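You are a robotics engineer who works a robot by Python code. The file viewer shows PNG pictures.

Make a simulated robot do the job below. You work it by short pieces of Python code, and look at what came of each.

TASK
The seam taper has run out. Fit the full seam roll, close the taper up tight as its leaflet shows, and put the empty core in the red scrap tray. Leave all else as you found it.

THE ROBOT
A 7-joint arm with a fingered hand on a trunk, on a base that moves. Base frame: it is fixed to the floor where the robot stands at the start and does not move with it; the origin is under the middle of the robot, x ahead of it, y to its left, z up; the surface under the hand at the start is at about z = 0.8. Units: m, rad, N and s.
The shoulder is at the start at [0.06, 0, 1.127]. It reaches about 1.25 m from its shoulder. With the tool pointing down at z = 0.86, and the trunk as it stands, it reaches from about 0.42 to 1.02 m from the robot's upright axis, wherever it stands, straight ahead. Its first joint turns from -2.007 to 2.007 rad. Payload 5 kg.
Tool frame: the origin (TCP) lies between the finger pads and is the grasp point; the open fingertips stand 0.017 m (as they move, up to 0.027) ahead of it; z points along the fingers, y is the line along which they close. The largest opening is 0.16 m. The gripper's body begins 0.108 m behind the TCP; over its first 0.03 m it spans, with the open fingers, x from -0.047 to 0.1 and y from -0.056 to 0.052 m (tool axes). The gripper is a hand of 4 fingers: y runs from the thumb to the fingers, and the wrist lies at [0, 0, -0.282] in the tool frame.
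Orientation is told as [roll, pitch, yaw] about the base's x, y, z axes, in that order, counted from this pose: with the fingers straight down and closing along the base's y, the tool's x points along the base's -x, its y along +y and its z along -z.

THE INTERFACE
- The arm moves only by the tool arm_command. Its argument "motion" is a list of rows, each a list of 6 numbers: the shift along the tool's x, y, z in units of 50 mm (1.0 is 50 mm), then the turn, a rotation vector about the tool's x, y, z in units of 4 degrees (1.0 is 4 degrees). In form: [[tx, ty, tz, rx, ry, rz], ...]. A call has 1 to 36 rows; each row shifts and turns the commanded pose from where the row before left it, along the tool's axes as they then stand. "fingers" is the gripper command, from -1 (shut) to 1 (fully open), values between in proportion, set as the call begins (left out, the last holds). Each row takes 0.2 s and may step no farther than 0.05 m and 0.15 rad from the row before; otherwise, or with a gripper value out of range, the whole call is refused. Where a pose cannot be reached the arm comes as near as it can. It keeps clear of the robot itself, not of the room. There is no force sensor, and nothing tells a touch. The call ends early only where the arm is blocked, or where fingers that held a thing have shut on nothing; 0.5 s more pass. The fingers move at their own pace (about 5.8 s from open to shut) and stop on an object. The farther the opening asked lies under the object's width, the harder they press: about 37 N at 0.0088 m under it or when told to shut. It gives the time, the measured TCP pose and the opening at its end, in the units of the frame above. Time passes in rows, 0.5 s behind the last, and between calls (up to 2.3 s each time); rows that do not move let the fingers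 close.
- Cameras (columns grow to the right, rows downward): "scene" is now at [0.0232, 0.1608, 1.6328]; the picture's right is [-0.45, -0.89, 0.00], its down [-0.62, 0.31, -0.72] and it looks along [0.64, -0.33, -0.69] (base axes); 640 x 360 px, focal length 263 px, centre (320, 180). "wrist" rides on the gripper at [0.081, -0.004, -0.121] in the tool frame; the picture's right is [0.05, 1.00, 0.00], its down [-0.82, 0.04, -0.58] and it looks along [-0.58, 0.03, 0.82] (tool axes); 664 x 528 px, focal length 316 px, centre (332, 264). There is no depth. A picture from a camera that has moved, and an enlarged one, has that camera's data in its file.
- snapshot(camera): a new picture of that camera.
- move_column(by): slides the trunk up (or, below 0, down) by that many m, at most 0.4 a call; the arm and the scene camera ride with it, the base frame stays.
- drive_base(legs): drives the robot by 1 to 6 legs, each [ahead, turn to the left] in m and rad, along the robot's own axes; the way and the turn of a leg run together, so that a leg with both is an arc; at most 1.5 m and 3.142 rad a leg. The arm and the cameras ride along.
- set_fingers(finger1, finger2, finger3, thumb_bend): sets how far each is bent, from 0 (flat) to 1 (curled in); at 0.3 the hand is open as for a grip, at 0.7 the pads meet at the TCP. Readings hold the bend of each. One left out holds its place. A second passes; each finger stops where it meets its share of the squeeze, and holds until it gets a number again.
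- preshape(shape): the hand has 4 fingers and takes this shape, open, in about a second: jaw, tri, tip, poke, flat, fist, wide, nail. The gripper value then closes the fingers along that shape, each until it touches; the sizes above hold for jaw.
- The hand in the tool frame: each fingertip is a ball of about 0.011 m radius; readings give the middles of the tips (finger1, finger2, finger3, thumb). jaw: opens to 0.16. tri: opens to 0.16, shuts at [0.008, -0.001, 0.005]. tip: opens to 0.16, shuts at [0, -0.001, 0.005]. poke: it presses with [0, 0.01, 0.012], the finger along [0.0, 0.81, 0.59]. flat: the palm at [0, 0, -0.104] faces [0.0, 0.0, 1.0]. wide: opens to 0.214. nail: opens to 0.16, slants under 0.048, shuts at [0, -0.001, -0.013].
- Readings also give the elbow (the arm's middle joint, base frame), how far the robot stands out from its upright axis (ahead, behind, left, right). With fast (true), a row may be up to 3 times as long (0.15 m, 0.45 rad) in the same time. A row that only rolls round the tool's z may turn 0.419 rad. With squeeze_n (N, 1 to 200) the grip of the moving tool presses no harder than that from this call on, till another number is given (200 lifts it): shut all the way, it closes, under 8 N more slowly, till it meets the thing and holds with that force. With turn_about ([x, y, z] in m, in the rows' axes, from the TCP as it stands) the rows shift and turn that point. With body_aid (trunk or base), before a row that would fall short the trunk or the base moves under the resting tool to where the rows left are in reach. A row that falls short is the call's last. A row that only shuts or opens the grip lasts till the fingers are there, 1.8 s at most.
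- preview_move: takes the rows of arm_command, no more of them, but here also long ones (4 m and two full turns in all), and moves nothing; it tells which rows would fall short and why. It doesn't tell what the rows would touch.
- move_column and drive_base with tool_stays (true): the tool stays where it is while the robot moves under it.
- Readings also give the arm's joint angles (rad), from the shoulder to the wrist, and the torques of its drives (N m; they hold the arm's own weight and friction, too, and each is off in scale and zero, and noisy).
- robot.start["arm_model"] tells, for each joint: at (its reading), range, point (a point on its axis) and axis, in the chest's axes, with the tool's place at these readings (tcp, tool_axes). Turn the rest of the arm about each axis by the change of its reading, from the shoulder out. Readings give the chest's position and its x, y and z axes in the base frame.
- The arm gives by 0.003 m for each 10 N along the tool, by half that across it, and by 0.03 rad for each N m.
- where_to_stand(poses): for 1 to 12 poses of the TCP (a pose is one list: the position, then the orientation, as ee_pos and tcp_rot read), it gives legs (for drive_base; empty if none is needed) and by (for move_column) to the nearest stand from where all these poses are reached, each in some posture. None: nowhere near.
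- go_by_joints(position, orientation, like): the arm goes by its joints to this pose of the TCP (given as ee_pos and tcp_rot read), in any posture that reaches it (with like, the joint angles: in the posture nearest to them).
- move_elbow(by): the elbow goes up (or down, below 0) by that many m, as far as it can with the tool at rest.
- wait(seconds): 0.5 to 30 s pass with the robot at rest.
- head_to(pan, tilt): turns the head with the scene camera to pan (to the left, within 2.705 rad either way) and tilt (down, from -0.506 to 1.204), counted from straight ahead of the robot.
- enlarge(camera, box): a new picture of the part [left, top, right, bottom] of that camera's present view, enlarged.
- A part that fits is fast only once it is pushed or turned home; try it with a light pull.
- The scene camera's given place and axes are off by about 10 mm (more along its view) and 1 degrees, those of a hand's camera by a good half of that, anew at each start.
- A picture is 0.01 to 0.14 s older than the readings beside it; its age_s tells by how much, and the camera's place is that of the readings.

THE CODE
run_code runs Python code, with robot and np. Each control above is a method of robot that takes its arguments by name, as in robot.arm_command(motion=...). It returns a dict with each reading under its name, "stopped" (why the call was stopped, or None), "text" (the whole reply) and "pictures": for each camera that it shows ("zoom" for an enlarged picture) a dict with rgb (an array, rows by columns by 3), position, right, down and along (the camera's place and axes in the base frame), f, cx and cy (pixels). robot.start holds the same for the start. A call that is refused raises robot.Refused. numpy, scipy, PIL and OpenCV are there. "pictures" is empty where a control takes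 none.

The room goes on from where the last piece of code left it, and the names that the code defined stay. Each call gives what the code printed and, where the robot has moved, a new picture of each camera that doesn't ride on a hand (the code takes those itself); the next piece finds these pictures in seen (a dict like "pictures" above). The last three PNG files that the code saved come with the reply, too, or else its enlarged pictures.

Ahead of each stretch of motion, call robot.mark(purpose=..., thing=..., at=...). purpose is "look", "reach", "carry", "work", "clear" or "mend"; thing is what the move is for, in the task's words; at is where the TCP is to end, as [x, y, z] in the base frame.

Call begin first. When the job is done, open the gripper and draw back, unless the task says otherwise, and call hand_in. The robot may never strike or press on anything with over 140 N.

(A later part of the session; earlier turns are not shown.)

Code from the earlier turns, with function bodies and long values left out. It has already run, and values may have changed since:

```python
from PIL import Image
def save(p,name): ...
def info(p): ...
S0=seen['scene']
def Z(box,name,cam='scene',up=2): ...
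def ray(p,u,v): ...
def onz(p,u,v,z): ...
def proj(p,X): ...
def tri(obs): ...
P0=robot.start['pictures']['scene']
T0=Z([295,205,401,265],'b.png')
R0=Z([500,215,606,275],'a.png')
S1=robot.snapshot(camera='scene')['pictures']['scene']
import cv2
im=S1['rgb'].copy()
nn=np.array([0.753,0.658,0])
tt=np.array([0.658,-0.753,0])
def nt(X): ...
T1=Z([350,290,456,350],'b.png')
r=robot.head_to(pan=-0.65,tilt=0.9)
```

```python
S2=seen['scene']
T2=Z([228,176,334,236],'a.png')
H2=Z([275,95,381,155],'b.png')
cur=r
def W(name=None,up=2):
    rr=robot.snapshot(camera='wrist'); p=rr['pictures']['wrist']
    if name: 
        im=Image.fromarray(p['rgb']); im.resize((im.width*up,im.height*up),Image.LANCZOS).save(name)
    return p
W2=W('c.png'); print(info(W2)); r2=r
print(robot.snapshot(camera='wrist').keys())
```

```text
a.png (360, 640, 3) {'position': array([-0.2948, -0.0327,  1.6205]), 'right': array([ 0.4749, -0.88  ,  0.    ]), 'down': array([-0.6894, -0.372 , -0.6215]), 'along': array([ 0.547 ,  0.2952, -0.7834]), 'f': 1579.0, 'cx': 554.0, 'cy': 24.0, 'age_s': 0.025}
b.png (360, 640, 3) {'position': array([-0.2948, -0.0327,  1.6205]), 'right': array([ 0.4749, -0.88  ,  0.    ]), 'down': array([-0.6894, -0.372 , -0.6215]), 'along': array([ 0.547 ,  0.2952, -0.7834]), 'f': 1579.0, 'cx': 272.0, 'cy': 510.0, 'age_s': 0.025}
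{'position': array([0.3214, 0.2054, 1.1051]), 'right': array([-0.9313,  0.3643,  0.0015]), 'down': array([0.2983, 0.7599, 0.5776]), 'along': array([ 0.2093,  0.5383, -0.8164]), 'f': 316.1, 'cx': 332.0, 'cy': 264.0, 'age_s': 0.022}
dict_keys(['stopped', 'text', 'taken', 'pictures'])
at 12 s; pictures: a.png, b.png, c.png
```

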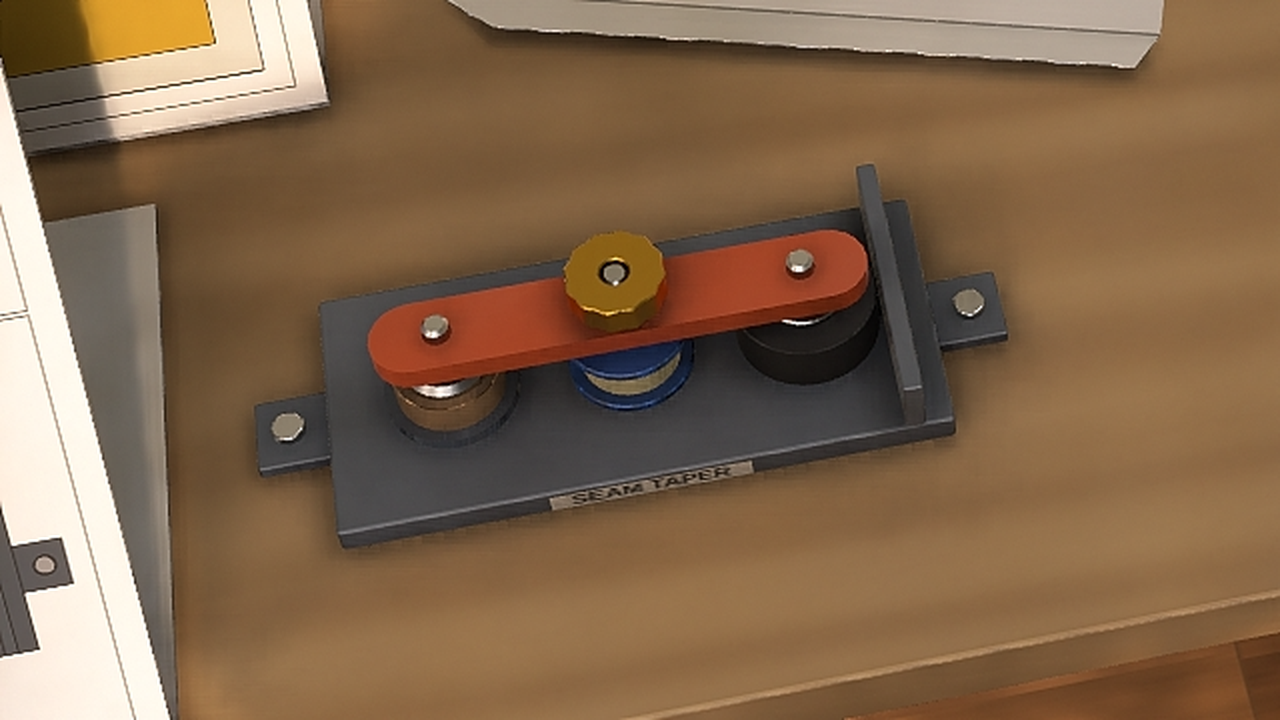

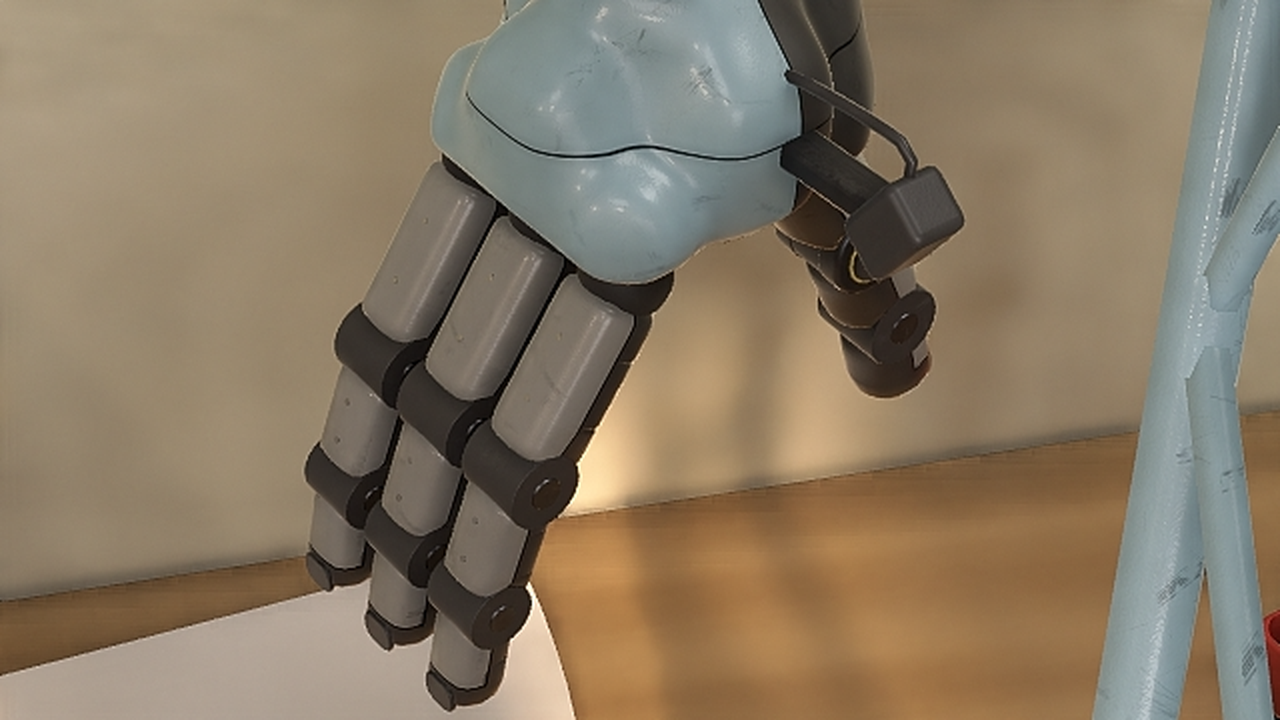

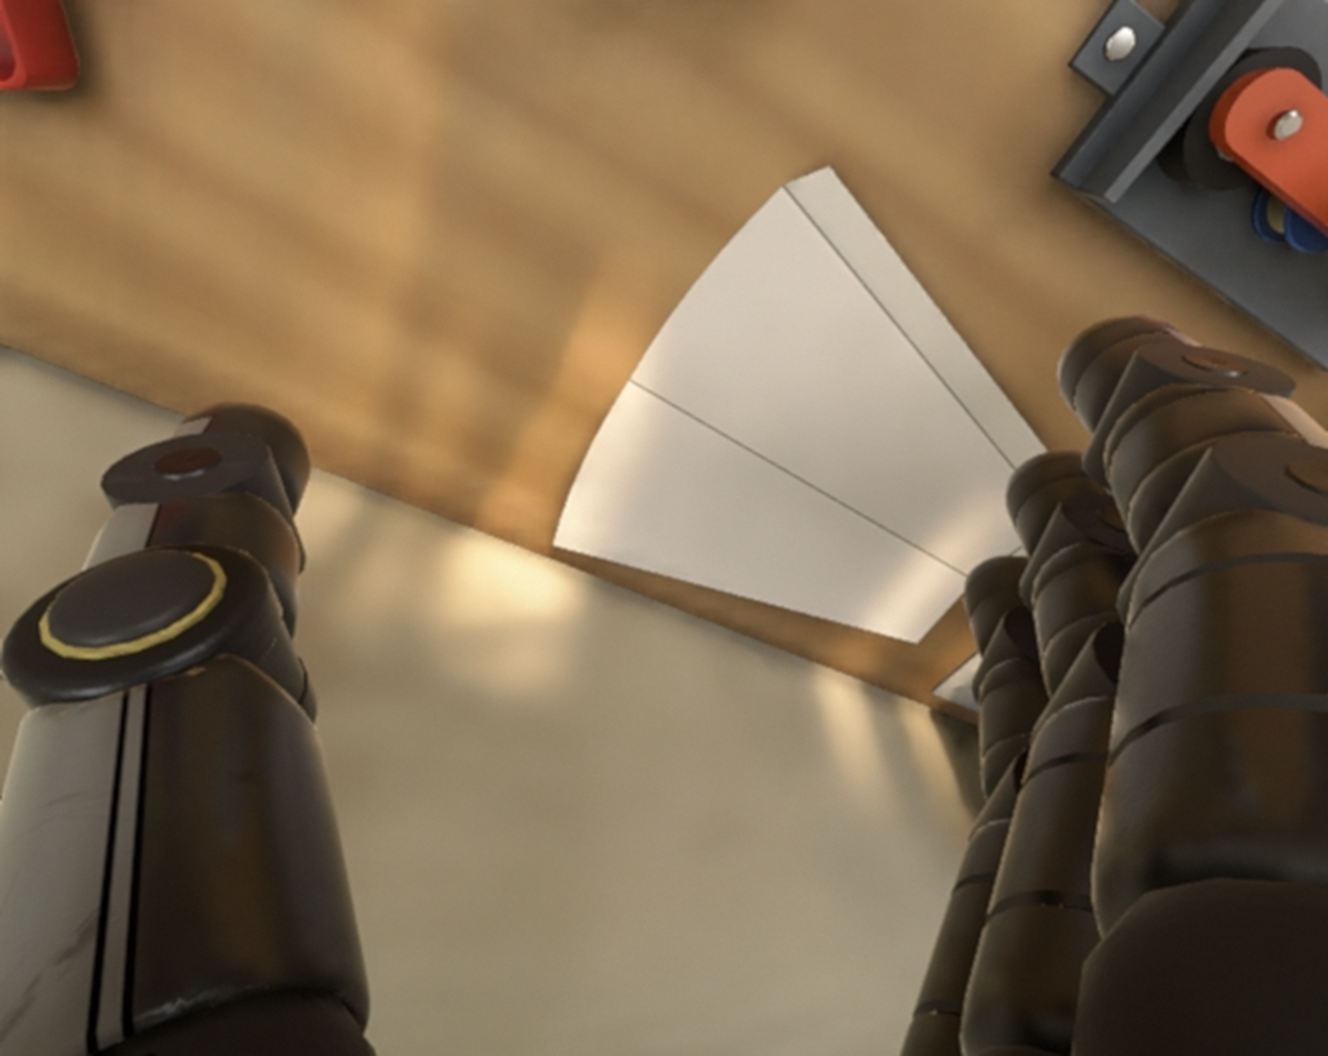

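```python
from scipy.spatial.transform import Rotation as Rot, Slerp
from scipy.optimize import least_squares
def corr(p,c):
    R=np.stack([p['right'],p['down'],p['along']],1); U,_,Vt=np.linalg.svd(R); R=U@Vt
    R2=R@Rot.from_rotvec(c[3:6]).as_matrix()
    q=dict(p); q['position']=np.array(p['position'])+R@c[:3]; q['right'],q['down'],q['along']=R2.T
    return q
OBS=[]
def add(p,cam,d,s=2,sig=1.0):
    for k,(u,v) in d.items(): OBS.append((p,cam,k,u/s,v/s,sig))
add(T0,'s',dict(pinL=(408,247),pinM=(625,324),pinR=(837,418),boltL=(220,204),boltR=(1008,520),c1=(329,73),c2=(204,374),c3=(908,660),c4=(1011,341)),sig=2)
add(T1,'s',dict(pinL=(666,400),pinM=(602,684),boltL=(681,148),c1=(845,290),c2=(488,123)),sig=2)
add(T2,'s',dict(pinL=(434,325),pinM=(614,272),pinR=(799,260),boltL=(288,426),boltR=(969,302),c1=(319,303),c2=(339,534),c3=(955,421),c4=(906,200),fanA=(1137,69)))
C0=dict(S0); C0.update(f=728.8,cx=126.2,cy=27.7)
add(C0,'s',dict(fanA=(748,343)))
add(S0,'s',dict(fanB=(436,168),fanC=(361.5,152.5)),s=1)
add(S2,'s',dict(fanC=(262,154)),s=1)
add(W2,'w',dict(pinR=(1290,123),boltR=(1121,42),c4=(1060,178),fanA=(829,166),fanB=(553,545),fanC=(917,643)))
def BA(verbose=True):
    names=sorted({o[2] for o in OBS}); names=[k for k in names if sum(o[2]==k for o in OBS)>1]
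    X0=[tri([(o[0],o[3],o[4]) for o in OBS if o[2]==k])[0] for k in names]
    ob=[o for o in OBS if o[2] in names]
    def res(x):
        c={'s':x[:6],'w':x[6:12]}; X=dict(zip(names,x[12:].reshape(-1,3)))
        cache={}
        e=[]
        for p,cam,k,u,v,sig in ob:
            if id(p) not in cache: cache[id(p)]=corr(p,c[cam])
            e+=list((proj(cache[id(p)],X[k])-[u,v])/sig)
        e+=list(x[:3]/.01)+list(x[3:6]/.015)+list(x[6:9]/.005)+list(x[9:12]/.009)
        return np.array(e)
    s=least_squares(res,np.r_[np.zeros(12),np.ravel(X0)],x_scale=.01)
    cov=np.linalg.inv(s.jac.T@s.jac); sd=np.sqrt(np.diag(cov))
    X=dict(zip(names,s.x[12:].reshape(-1,3)))
    if verbose:
        print('cs',s.x[:6],sd[:6]);print('cw',s.x[6:12],sd[6:12]);print('rms',np.sqrt(np.mean(s.fun[:-12]**2)))
        for i,k in enumerate(names): print(k,X[k],sd[12+3*i:15+3*i],nt(X[k]))
        for i,o in enumerate(ob):
            if np.abs(s.fun[2*i:2*i+2]).max()>2: print('  big',o[1],o[2],s.fun[2*i:2*i+2])
    return s.x[:6],s.x[6:12],X
cs,cw,PX=BA()
```

```text
cs [ 0.002   0.0005 -0.0003  0.0034 -0.0041 -0.0044] [0.0037 0.0055 0.0055 0.0059 0.003  0.0065]
cw [-0.0004  0.0053  0.0041 -0.0065 -0.0038  0.004 ] [0.0031 0.0033 0.0038 0.0073 0.0076 0.0068]
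rms 0.246155614492837
boltL [0.0275 0.4217 0.8116] [0.0015 0.0018 0.0042] [ 0.298 -0.299  0.812]
boltR [0.1639 0.2652 0.8115] [0.0016 0.0017 0.0035] [ 0.298 -0.092  0.812]
c1 [0.0667 0.4392 0.8139] [0.0017 0.0021 0.0045] [ 0.339 -0.287  0.814]
c2 [0.0047 0.3849 0.813 ] [0.0013 0.0015 0.0039] [ 0.257 -0.287  0.813]
c3 [0.1261 0.2483 0.8091] [0.0016 0.0015 0.0039] [ 0.258 -0.104  0.809]
c4 [0.1871 0.3023 0.8127] [0.0017 0.0018 0.0037] [ 0.34  -0.104  0.813]
fanA [0.2723 0.265  0.8071] [0.0021 0.002  0.0041] [ 0.379 -0.02   0.807]
fanB [0.4723 0.4022 0.7993] [0.0057 0.0057 0.0097] [0.62  0.008 0.799]
fanC [0.2806 0.5632 0.8046] [0.0031 0.005  0.0059] [ 0.582 -0.239  0.805]
pinL [0.0602 0.3841 0.85  ] [0.0016 0.0017 0.0039] [ 0.298 -0.25   0.85 ]
pinM [0.0958 0.3435 0.8601] [0.0016 0.0016 0.0039] [ 0.298 -0.196  0.86 ]
pinR [0.131  0.3029 0.8498] [0.0016 0.0017 0.0035] [ 0.298 -0.142  0.85 ]
at 12 s; pictures: none, as the robot has not moved
```

```python
R00=np.diag([-1.,1,-1])
def RM(yaw,rx=0,ry=0):  # degrees; rx, ry small tilts about tool axes
    return Rot.from_euler('z',yaw,degrees=True).as_matrix()@R00@Rot.from_rotvec(np.radians([rx,ry,0])).as_matrix()
def Rof(r): return Rot.from_euler('xyz',r['tcp_rot']).as_matrix()@R00
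# commanded state: x,y,z,yaw,rx,ry
CMD=np.r_[cur['ee_pos'],np.degrees(cur['tcp_rot'][2]),0,0]
def rows_of(states,start=None):
    s0=CMD if start is None else start; rows=[]
    for s in states:
        Ra,Rb=RM(*s0[3:]),RM(*s[3:])
        rows.append([float(v) for v in np.r_[Ra.T@(s[:3]-s0[:3])/.05,np.degrees(Rot.from_matrix(Ra.T@Rb).as_rotvec())/4]]); s0=s
    return rows
def seg(a,b,step=.03,ang=8.4,n=None):
    a=np.array(a,float);b=np.array(b,float)
    if n is None: n=max(1,int(np.ceil(max(np.linalg.norm(b[:3]-a[:3])/step,np.linalg.norm(b[3:]-a[3:])/ang)-1e-9)))
    return [a+(b-a)*(i+1)/n for i in range(n)]
def g(op): return float(np.clip(op/.08-1,-1,1))
def brief(r):
    y=np.degrees(r['tcp_rot'][2]); dy=(y-CMD[3]+180)%360-180
    print('t',r['time'],'stop',r['stopped'],'pos',np.array(r['ee_pos']),'err mm',np.round((np.array(r['ee_pos'])-CMD[:3])*1e3,1),'rot',r['tcp_rot'][:2],'yaw %.1f (%.2f)'%(CMD[3],dy),'open',r['opening'])
    print('   tips',r['fingertips'],'\n   q',r['joint angles'],'tq',r['joint torques'])
def run(states,op=None,**kw):
    global CMD,cur
    if op is not None: kw['fingers']=g(op)
    r=robot.arm_command(motion=rows_of(states),**kw)
    CMD=np.array(states[-1],float); cur=r; brief(r); return r
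NUT=np.array([0.0958,0.3435])
A=np.r_[NUT,0.975,-49,0,0]; B=np.r_[NUT,0.93,-120,0,0]; C=np.r_[NUT,0.895,-184,0,0]
st=seg(CMD,A)+seg(A,B)+seg(B,C)
print(len(st)); print(robot.preview_move(motion=rows_of(st))['text'])
```

```text
31
every row is in reach
fingertips at the last pose, as now bent (base frame): [[0.119, 0.251, 0.888], [0.089, 0.253, 0.888], [0.06, 0.255, 0.888], [0.102, 0.435, 0.891]]
at 12 s; pictures: scene
```

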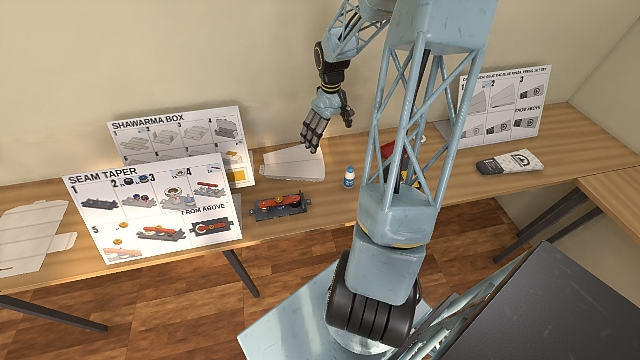

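```python
robot.mark(purpose='reach',thing='thumb nut of the seam taper',at=[0.0958,0.3435,0.865])
rA=run(seg(CMD,A),op=0.046)
WA=W('a.png'); print(info(WA))
TA=Z([228,130,334,190],'b.png')
```

```text
t 15.3 stop None pos [0.0953 0.3436 0.9726] err mm [-0.5  0.1 -2.4] rot [0.001, -0.001] yaw -49.0 (-0.33) open 0.0456
   tips [[0.0295, 0.0332, 0.0055], [-0.0006, 0.0329, 0.0066], [-0.0306, 0.0331, 0.0071], [0.0002, -0.0348, 0.0037]] 
   q [0.248, 0.222, 0.154, 2.304, -0.063, 0.62, 0.387] tq [-1.51, -24.51, 3.41, -13.48, -0.15, -0.07, -0.03]
{'position': array([0.04  , 0.4008, 1.0942]), 'right': array([0.7236, 0.6902, 0.0013]), 'down': array([ 0.5624, -0.5906,  0.5789]), 'along': array([ 0.4004, -0.4181, -0.8154]), 'f': 316.1, 'cx': 332.0, 'cy': 264.0, 'age_s': 0.044}
b.png (360, 640, 3) {'position': array([-0.2949, -0.0326,  1.6205]), 'right': array([ 0.4748, -0.8801,  0.0001]), 'down': array([-0.6894, -0.372 , -0.6215]), 'along': array([ 0.547 ,  0.295 , -0.7834]), 'f': 1579.0, 'cx': 554.0, 'cy': 300.0, 'age_s': 0.048}
at 15 s; pictures: scene, a.png, b.png
```

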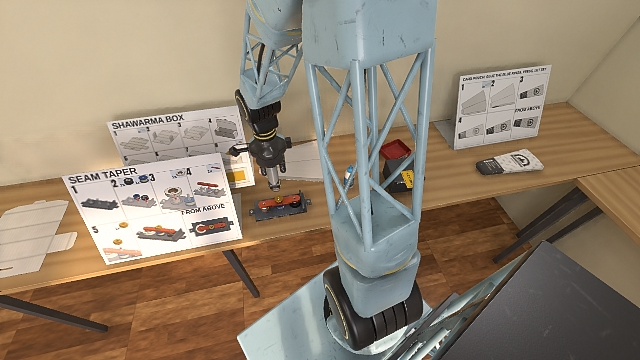

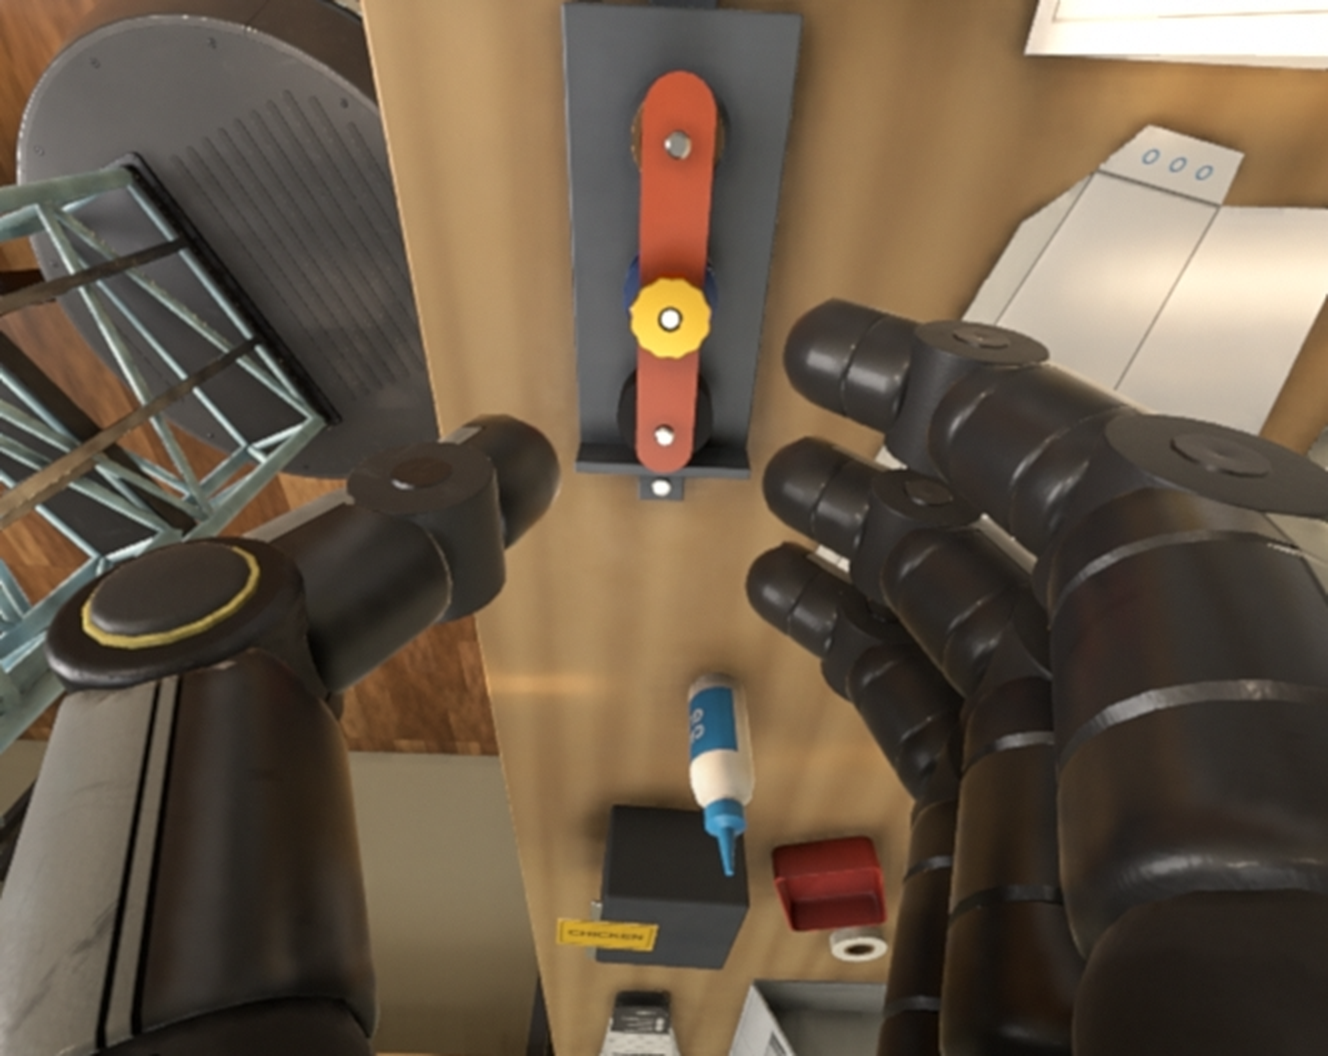

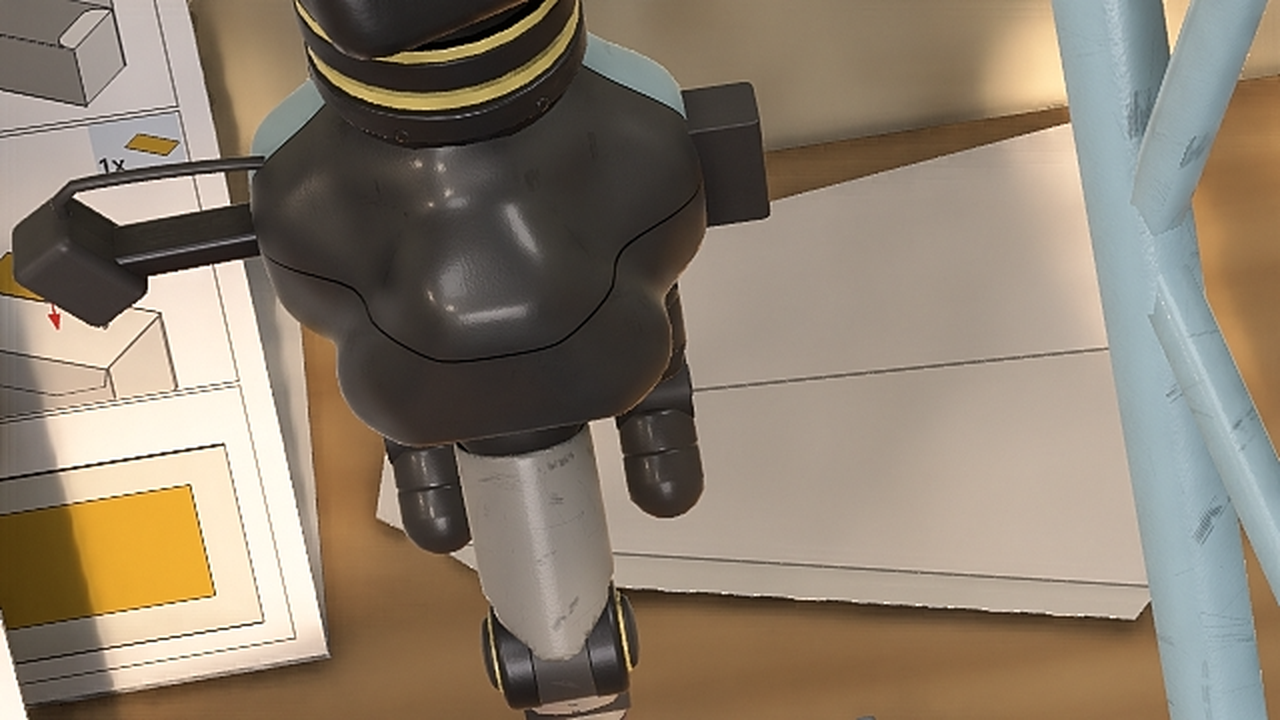

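```python
def Z(box,name=None,cam='scene',up=2):
    p=robot.enlarge(camera=cam,box=[int(v) for v in box])['pictures']['zoom']
    if name:
        im=Image.fromarray(p['rgb']); im=im.resize((im.width*up,im.height*up),Image.LANCZOS); im.save(name)
    return p
WA1=Z([180,0,500,255],'a.png','wrist')
WA2=Z([280,115,391,203],'b.png','wrist')
WA3=Z([335,400,470,507],'c.png','wrist')
print(info(WA1),info(WA2))
```

```text
{'position': array([0.04  , 0.4008, 1.0942]), 'right': array([0.7236, 0.6902, 0.0013]), 'down': array([ 0.5624, -0.5906,  0.5789]), 'along': array([ 0.4004, -0.4181, -0.8154]), 'f': 654.5, 'cx': 315.4, 'cy': 546.6, 'age_s': 0.044} {'position': array([0.04  , 0.4008, 1.0942]), 'right': array([0.7236, 0.6902, 0.0013]), 'down': array([ 0.5624, -0.5906,  0.5789]), 'along': array([ 0.4004, -0.4181, -0.8154]), 'f': 1890.8, 'cx': 311.1, 'cy': 892.1, 'age_s': 0.044}
at 15 s; pictures: a.png, b.png, c.png
```

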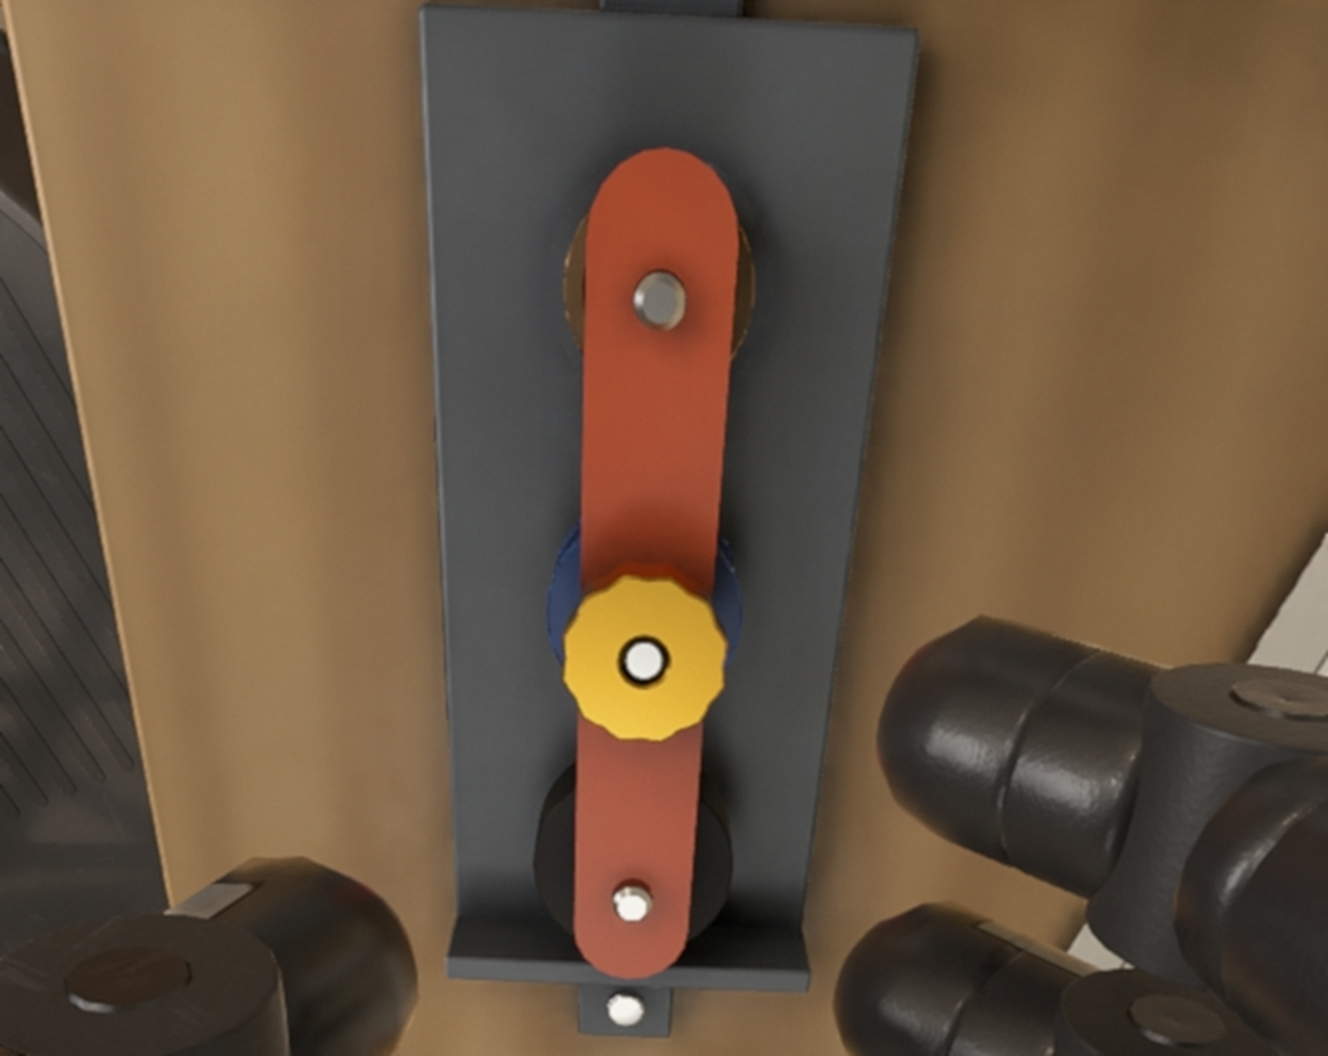

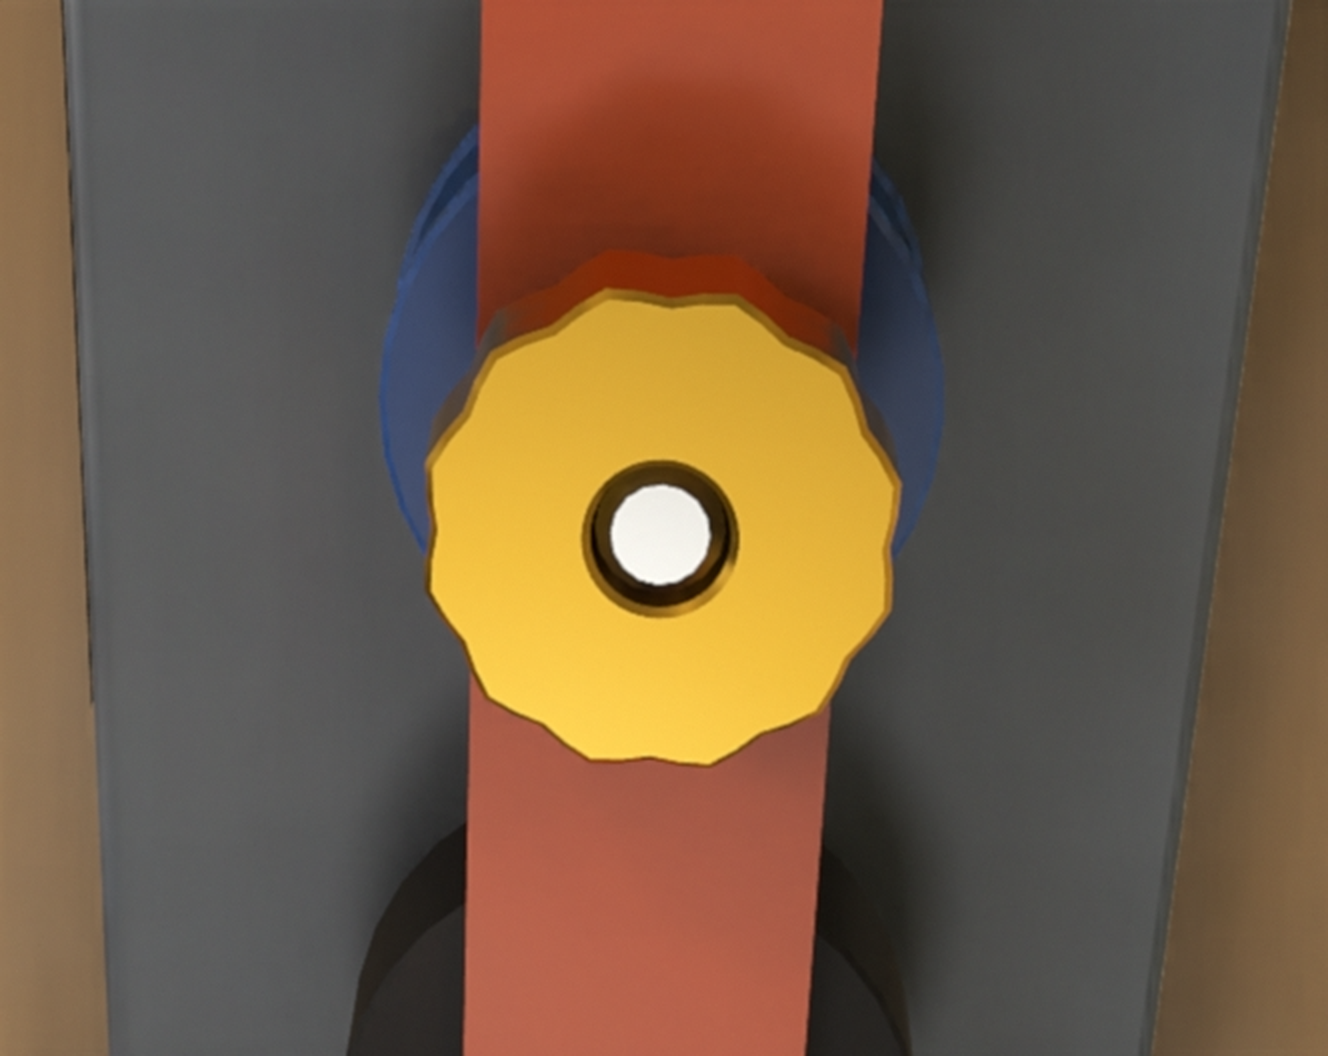

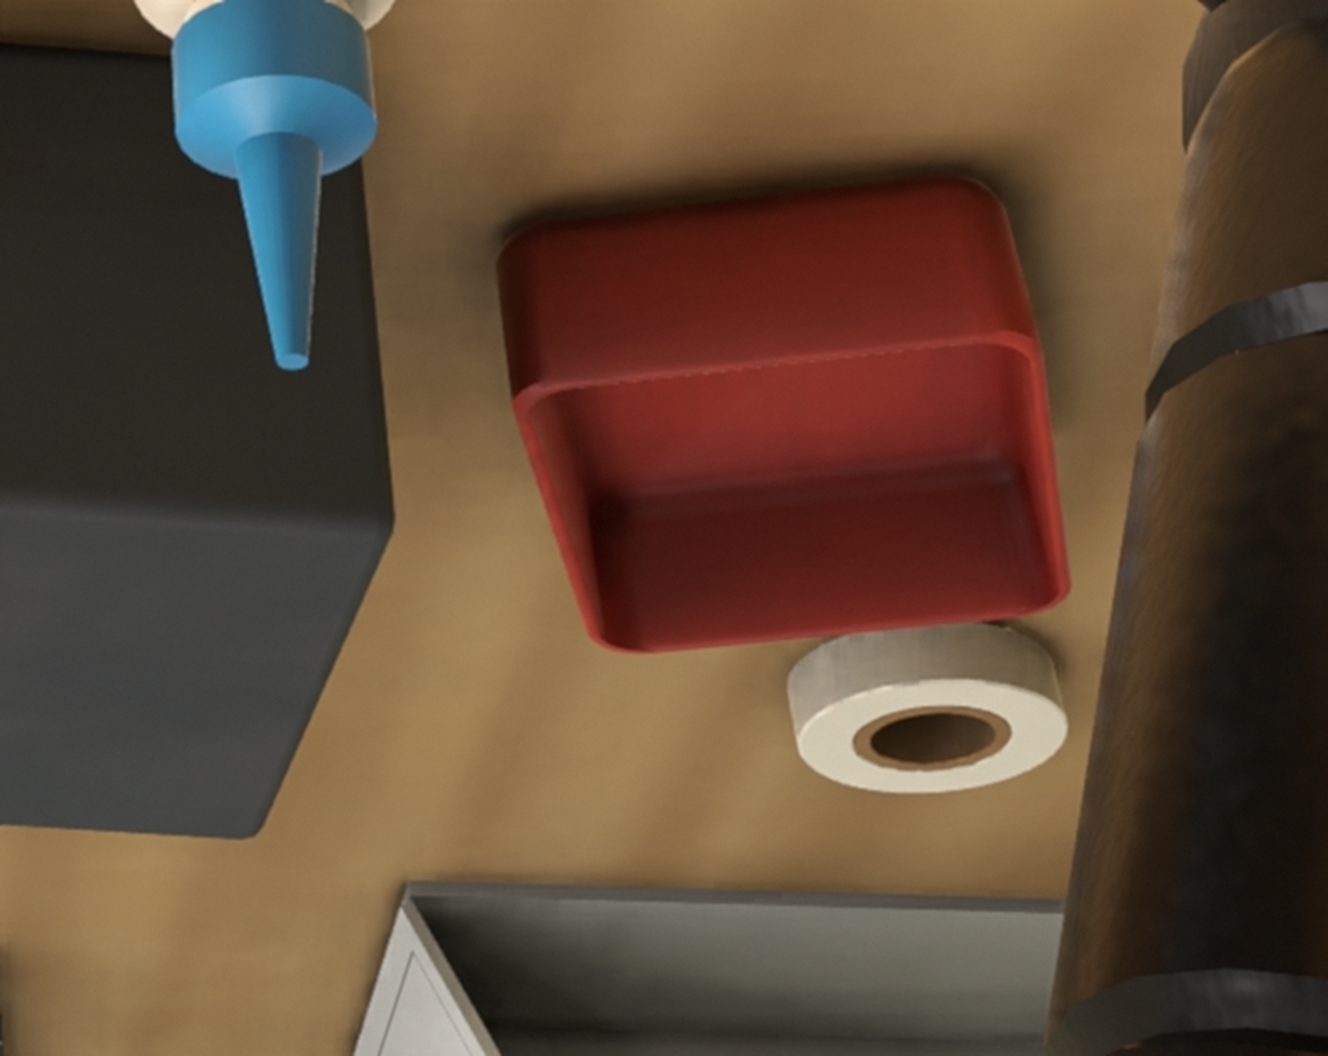

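```python
add(WA1,'w',dict(pinL=(660,301),pinR=(632,906),boltR=(625,1010),c1=(917,29),c2=(421,5)))
add(WA2,'w',dict(pinM=(661,535)),sig=2.5)
add(WA3,'w',dict(roll=(932,738),glue=(292,361)),sig=3)
add(R0,'s',dict(roll=(1008,387)),sig=2)
add(C0,'s',dict(glue=(1017,452)))
add(P0,'s',dict(roll=(279.7,211.5)),s=1)
B=np.r_[NUT,0.93,-112,0,0]
rB=run(seg(CMD,B))
WB=W('a.png')
cs,cw,PX=BA()
q=corr(WB,cw); print({k:np.round(2*proj(q,v)) for k,v in PX.items()})
TB=Z([228,166,334,226],'b.png')
```

```text
t 17.2 stop None pos [0.0956 0.3428 0.9298] err mm [-0.2 -0.7 -0.2] rot [0.0, -0.002] yaw -112.0 (-0.07) open 0.0459
   tips [[0.0295, 0.0332, 0.0055], [-0.0006, 0.0329, 0.0066], [-0.0306, 0.0331, 0.0071], [-0.0001, -0.036, 0.0044]] 
   q [0.037, 0.302, -0.082, 2.323, 0.049, 0.518, 1.374] tq [-1.25, -26.33, 0.1, -12.06, -0.38, -0.11, 0.07]
cs [ 0.0013 -0.0001 -0.0038  0.0044 -0.0027 -0.0039] [0.0021 0.0034 0.0036 0.0049 0.0022 0.002 ]
cw [-0.0005  0.0058  0.0029 -0.0084 -0.0054  0.0032] [0.0018 0.002  0.0027 0.0052 0.0051 0.0033]
rms 0.2501586486943273
boltL [0.0281 0.4222 0.8129] [0.0008 0.0011 0.0035] [ 0.299 -0.299  0.813]
boltR [0.1648 0.2651 0.8128] [0.0005 0.0004 0.0031] [ 0.299 -0.091  0.813]
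c1 [0.0675 0.4399 0.815 ] [0.0005 0.0006 0.0034] [ 0.34  -0.287  0.815]
c2 [0.0053 0.3856 0.8135] [0.0005 0.0005 0.0029] [ 0.258 -0.287  0.814]
c3 [0.1267 0.2482 0.8106] [0.0012 0.0008 0.0035] [ 0.259 -0.104  0.811]
c4 [0.1879 0.3022 0.8143] [0.0006 0.0005 0.0033] [ 0.34  -0.104  0.814]
fanA [0.2732 0.2647 0.809 ] [0.0007 0.0006 0.0037] [ 0.38  -0.02   0.809]
fanB [0.4727 0.4017 0.8019] [0.004  0.0044 0.0082] [0.62  0.009 0.802]
fanC [0.2815 0.5633 0.8062] [0.0013 0.0035 0.0049] [ 0.583 -0.239  0.806]
glue [0.3064 0.1683 0.9302] [0.0016 0.001  0.0037] [0.341 0.075 0.93 ]
pinL [0.0609 0.3844 0.8514] [0.0005 0.0005 0.003 ] [ 0.299 -0.249  0.851]
pinM [0.0963 0.3436 0.862 ] [0.0006 0.0005 0.0029] [ 0.299 -0.195  0.862]
pinR [0.1318 0.3028 0.8513] [0.0005 0.0004 0.003 ] [ 0.298 -0.141  0.851]
roll [0.6932 0.0001 0.8216] [0.0053 0.0026 0.0069] [0.522 0.456 0.822]
{'boltL': array([393., 159.]), 'boltR': array([882., 439.]), 'c1': array([470.,  44.]), 'c2': array([396., 292.]), 'c3': array([801., 493.]), 'c4': array([931., 341.]), 'fanA': array([1158.,  354.]), 'fanB': array([2189., -516.]), 'fanC': array([ 1431., -1711.]), 'glue': array([1489.,  744.]), 'pinL': array([513., 268.]), 'pinM': array([668., 367.]), 'pinR': array([802., 428.]), 'roll': array([2086.,  588.])}
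at 17 s; pictures: scene, a.png, b.png
```

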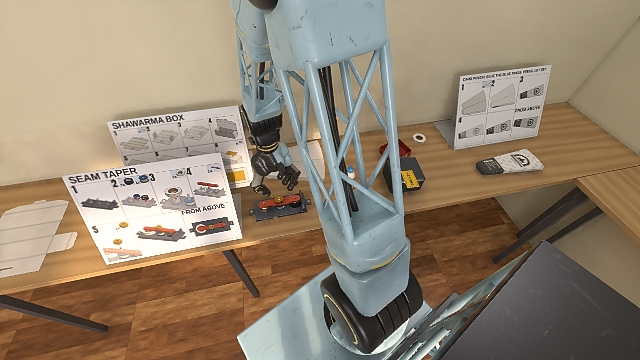

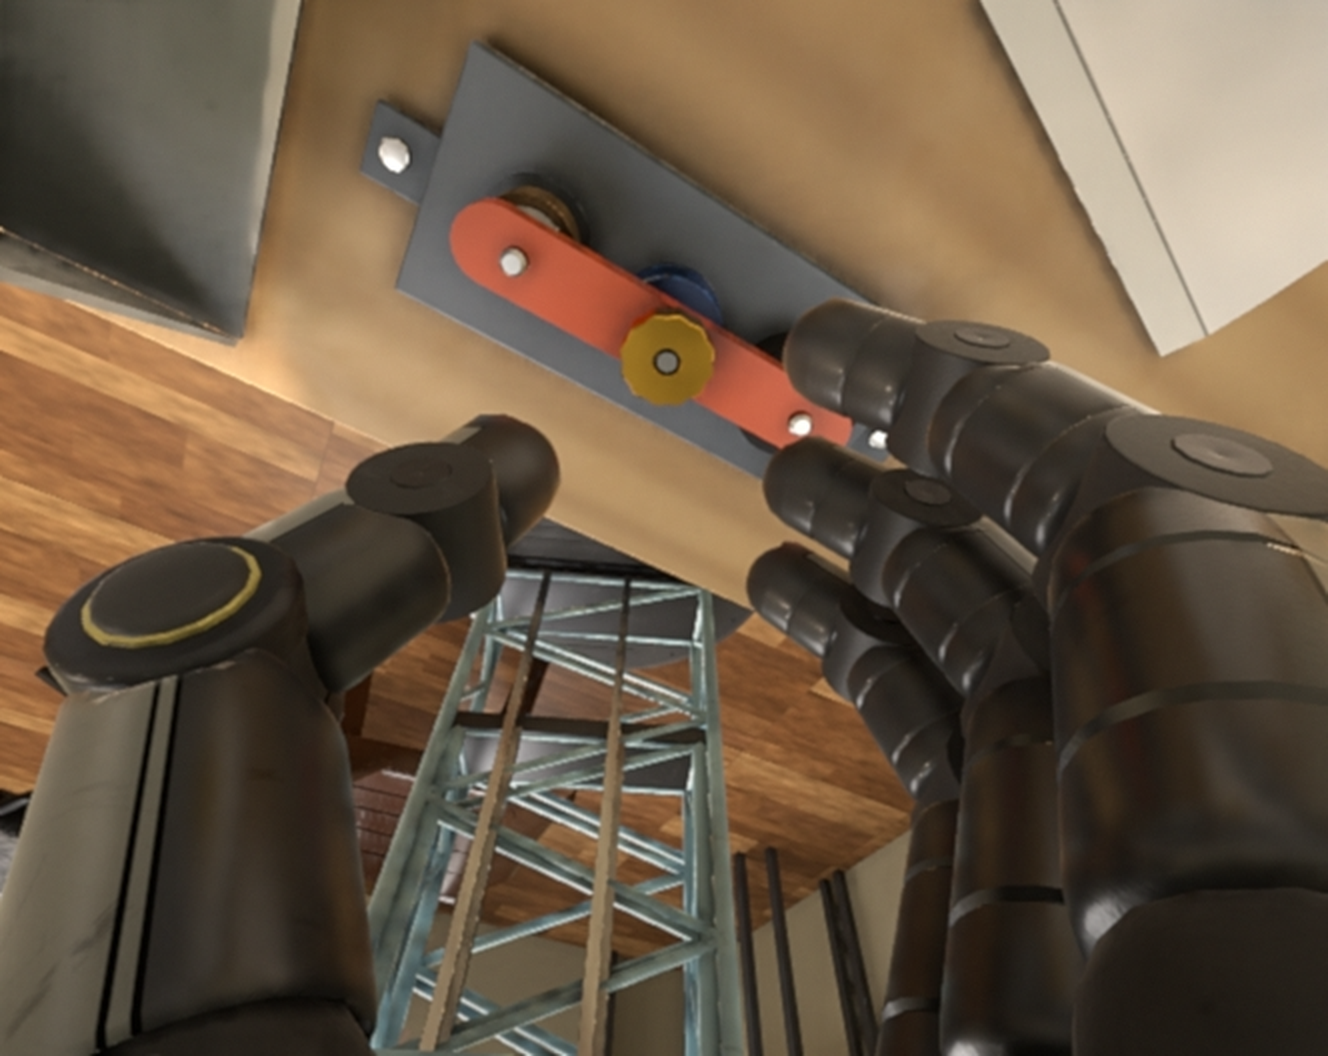

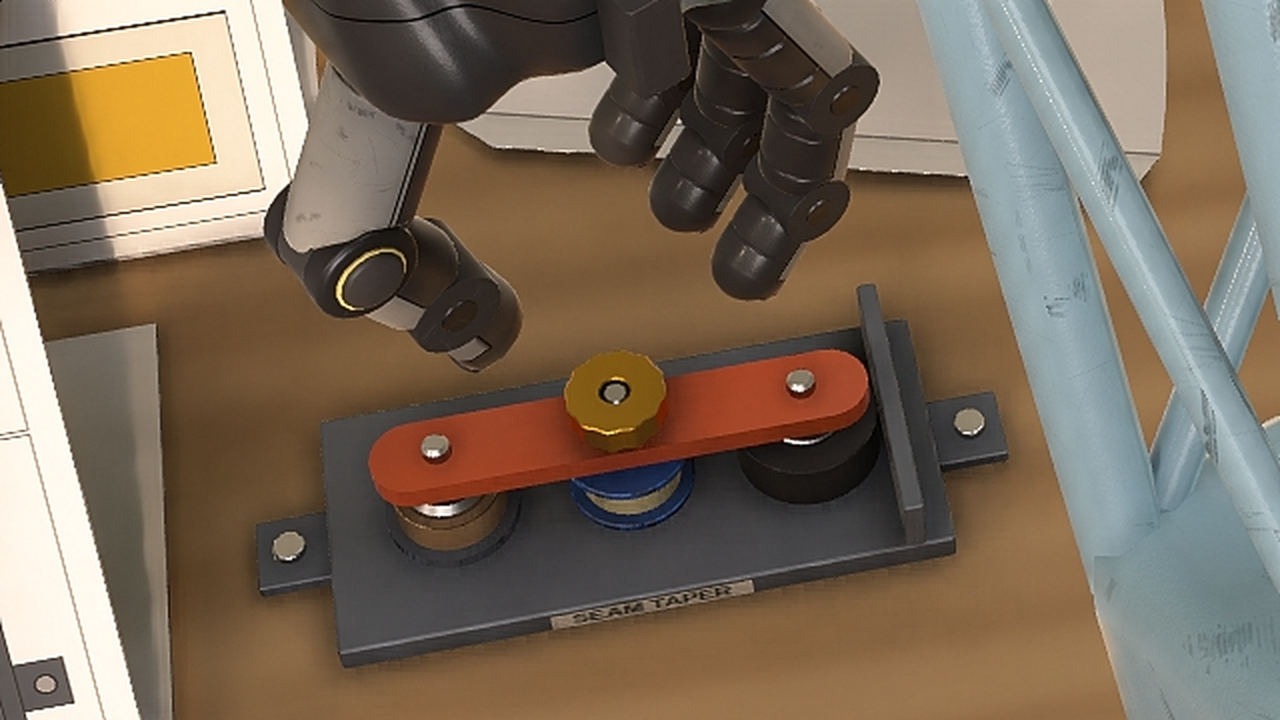

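```python
WB1=Z([170,10,460,240],'a.png','wrist')
C=np.r_[NUT,0.89,-169,0,0]
rC=run(seg(CMD,C))
WC=W()
WC1=Z([180,30,520,300],'b.png','wrist')
TC=Z([228,166,334,226],'c.png')
```

```text
t 19.1 stop None pos [0.0952 0.3424 0.8906] err mm [-0.6 -1.1  0.6] rot [0.0, -0.003] yaw -169.0 (-0.19) open 0.0459
   tips [[0.0295, 0.0332, 0.0055], [-0.0006, 0.0329, 0.0066], [-0.0306, 0.0331, 0.0071], [-0.0001, -0.036, 0.0044]] 
   q [-0.141, 0.394, -0.281, 2.34, 0.262, 0.435, 2.168] tq [-1.93, -26.8, -0.89, -10.87, -0.38, -0.22, 0.07]
at 19 s; pictures: scene, a.png, b.png, c.png
```

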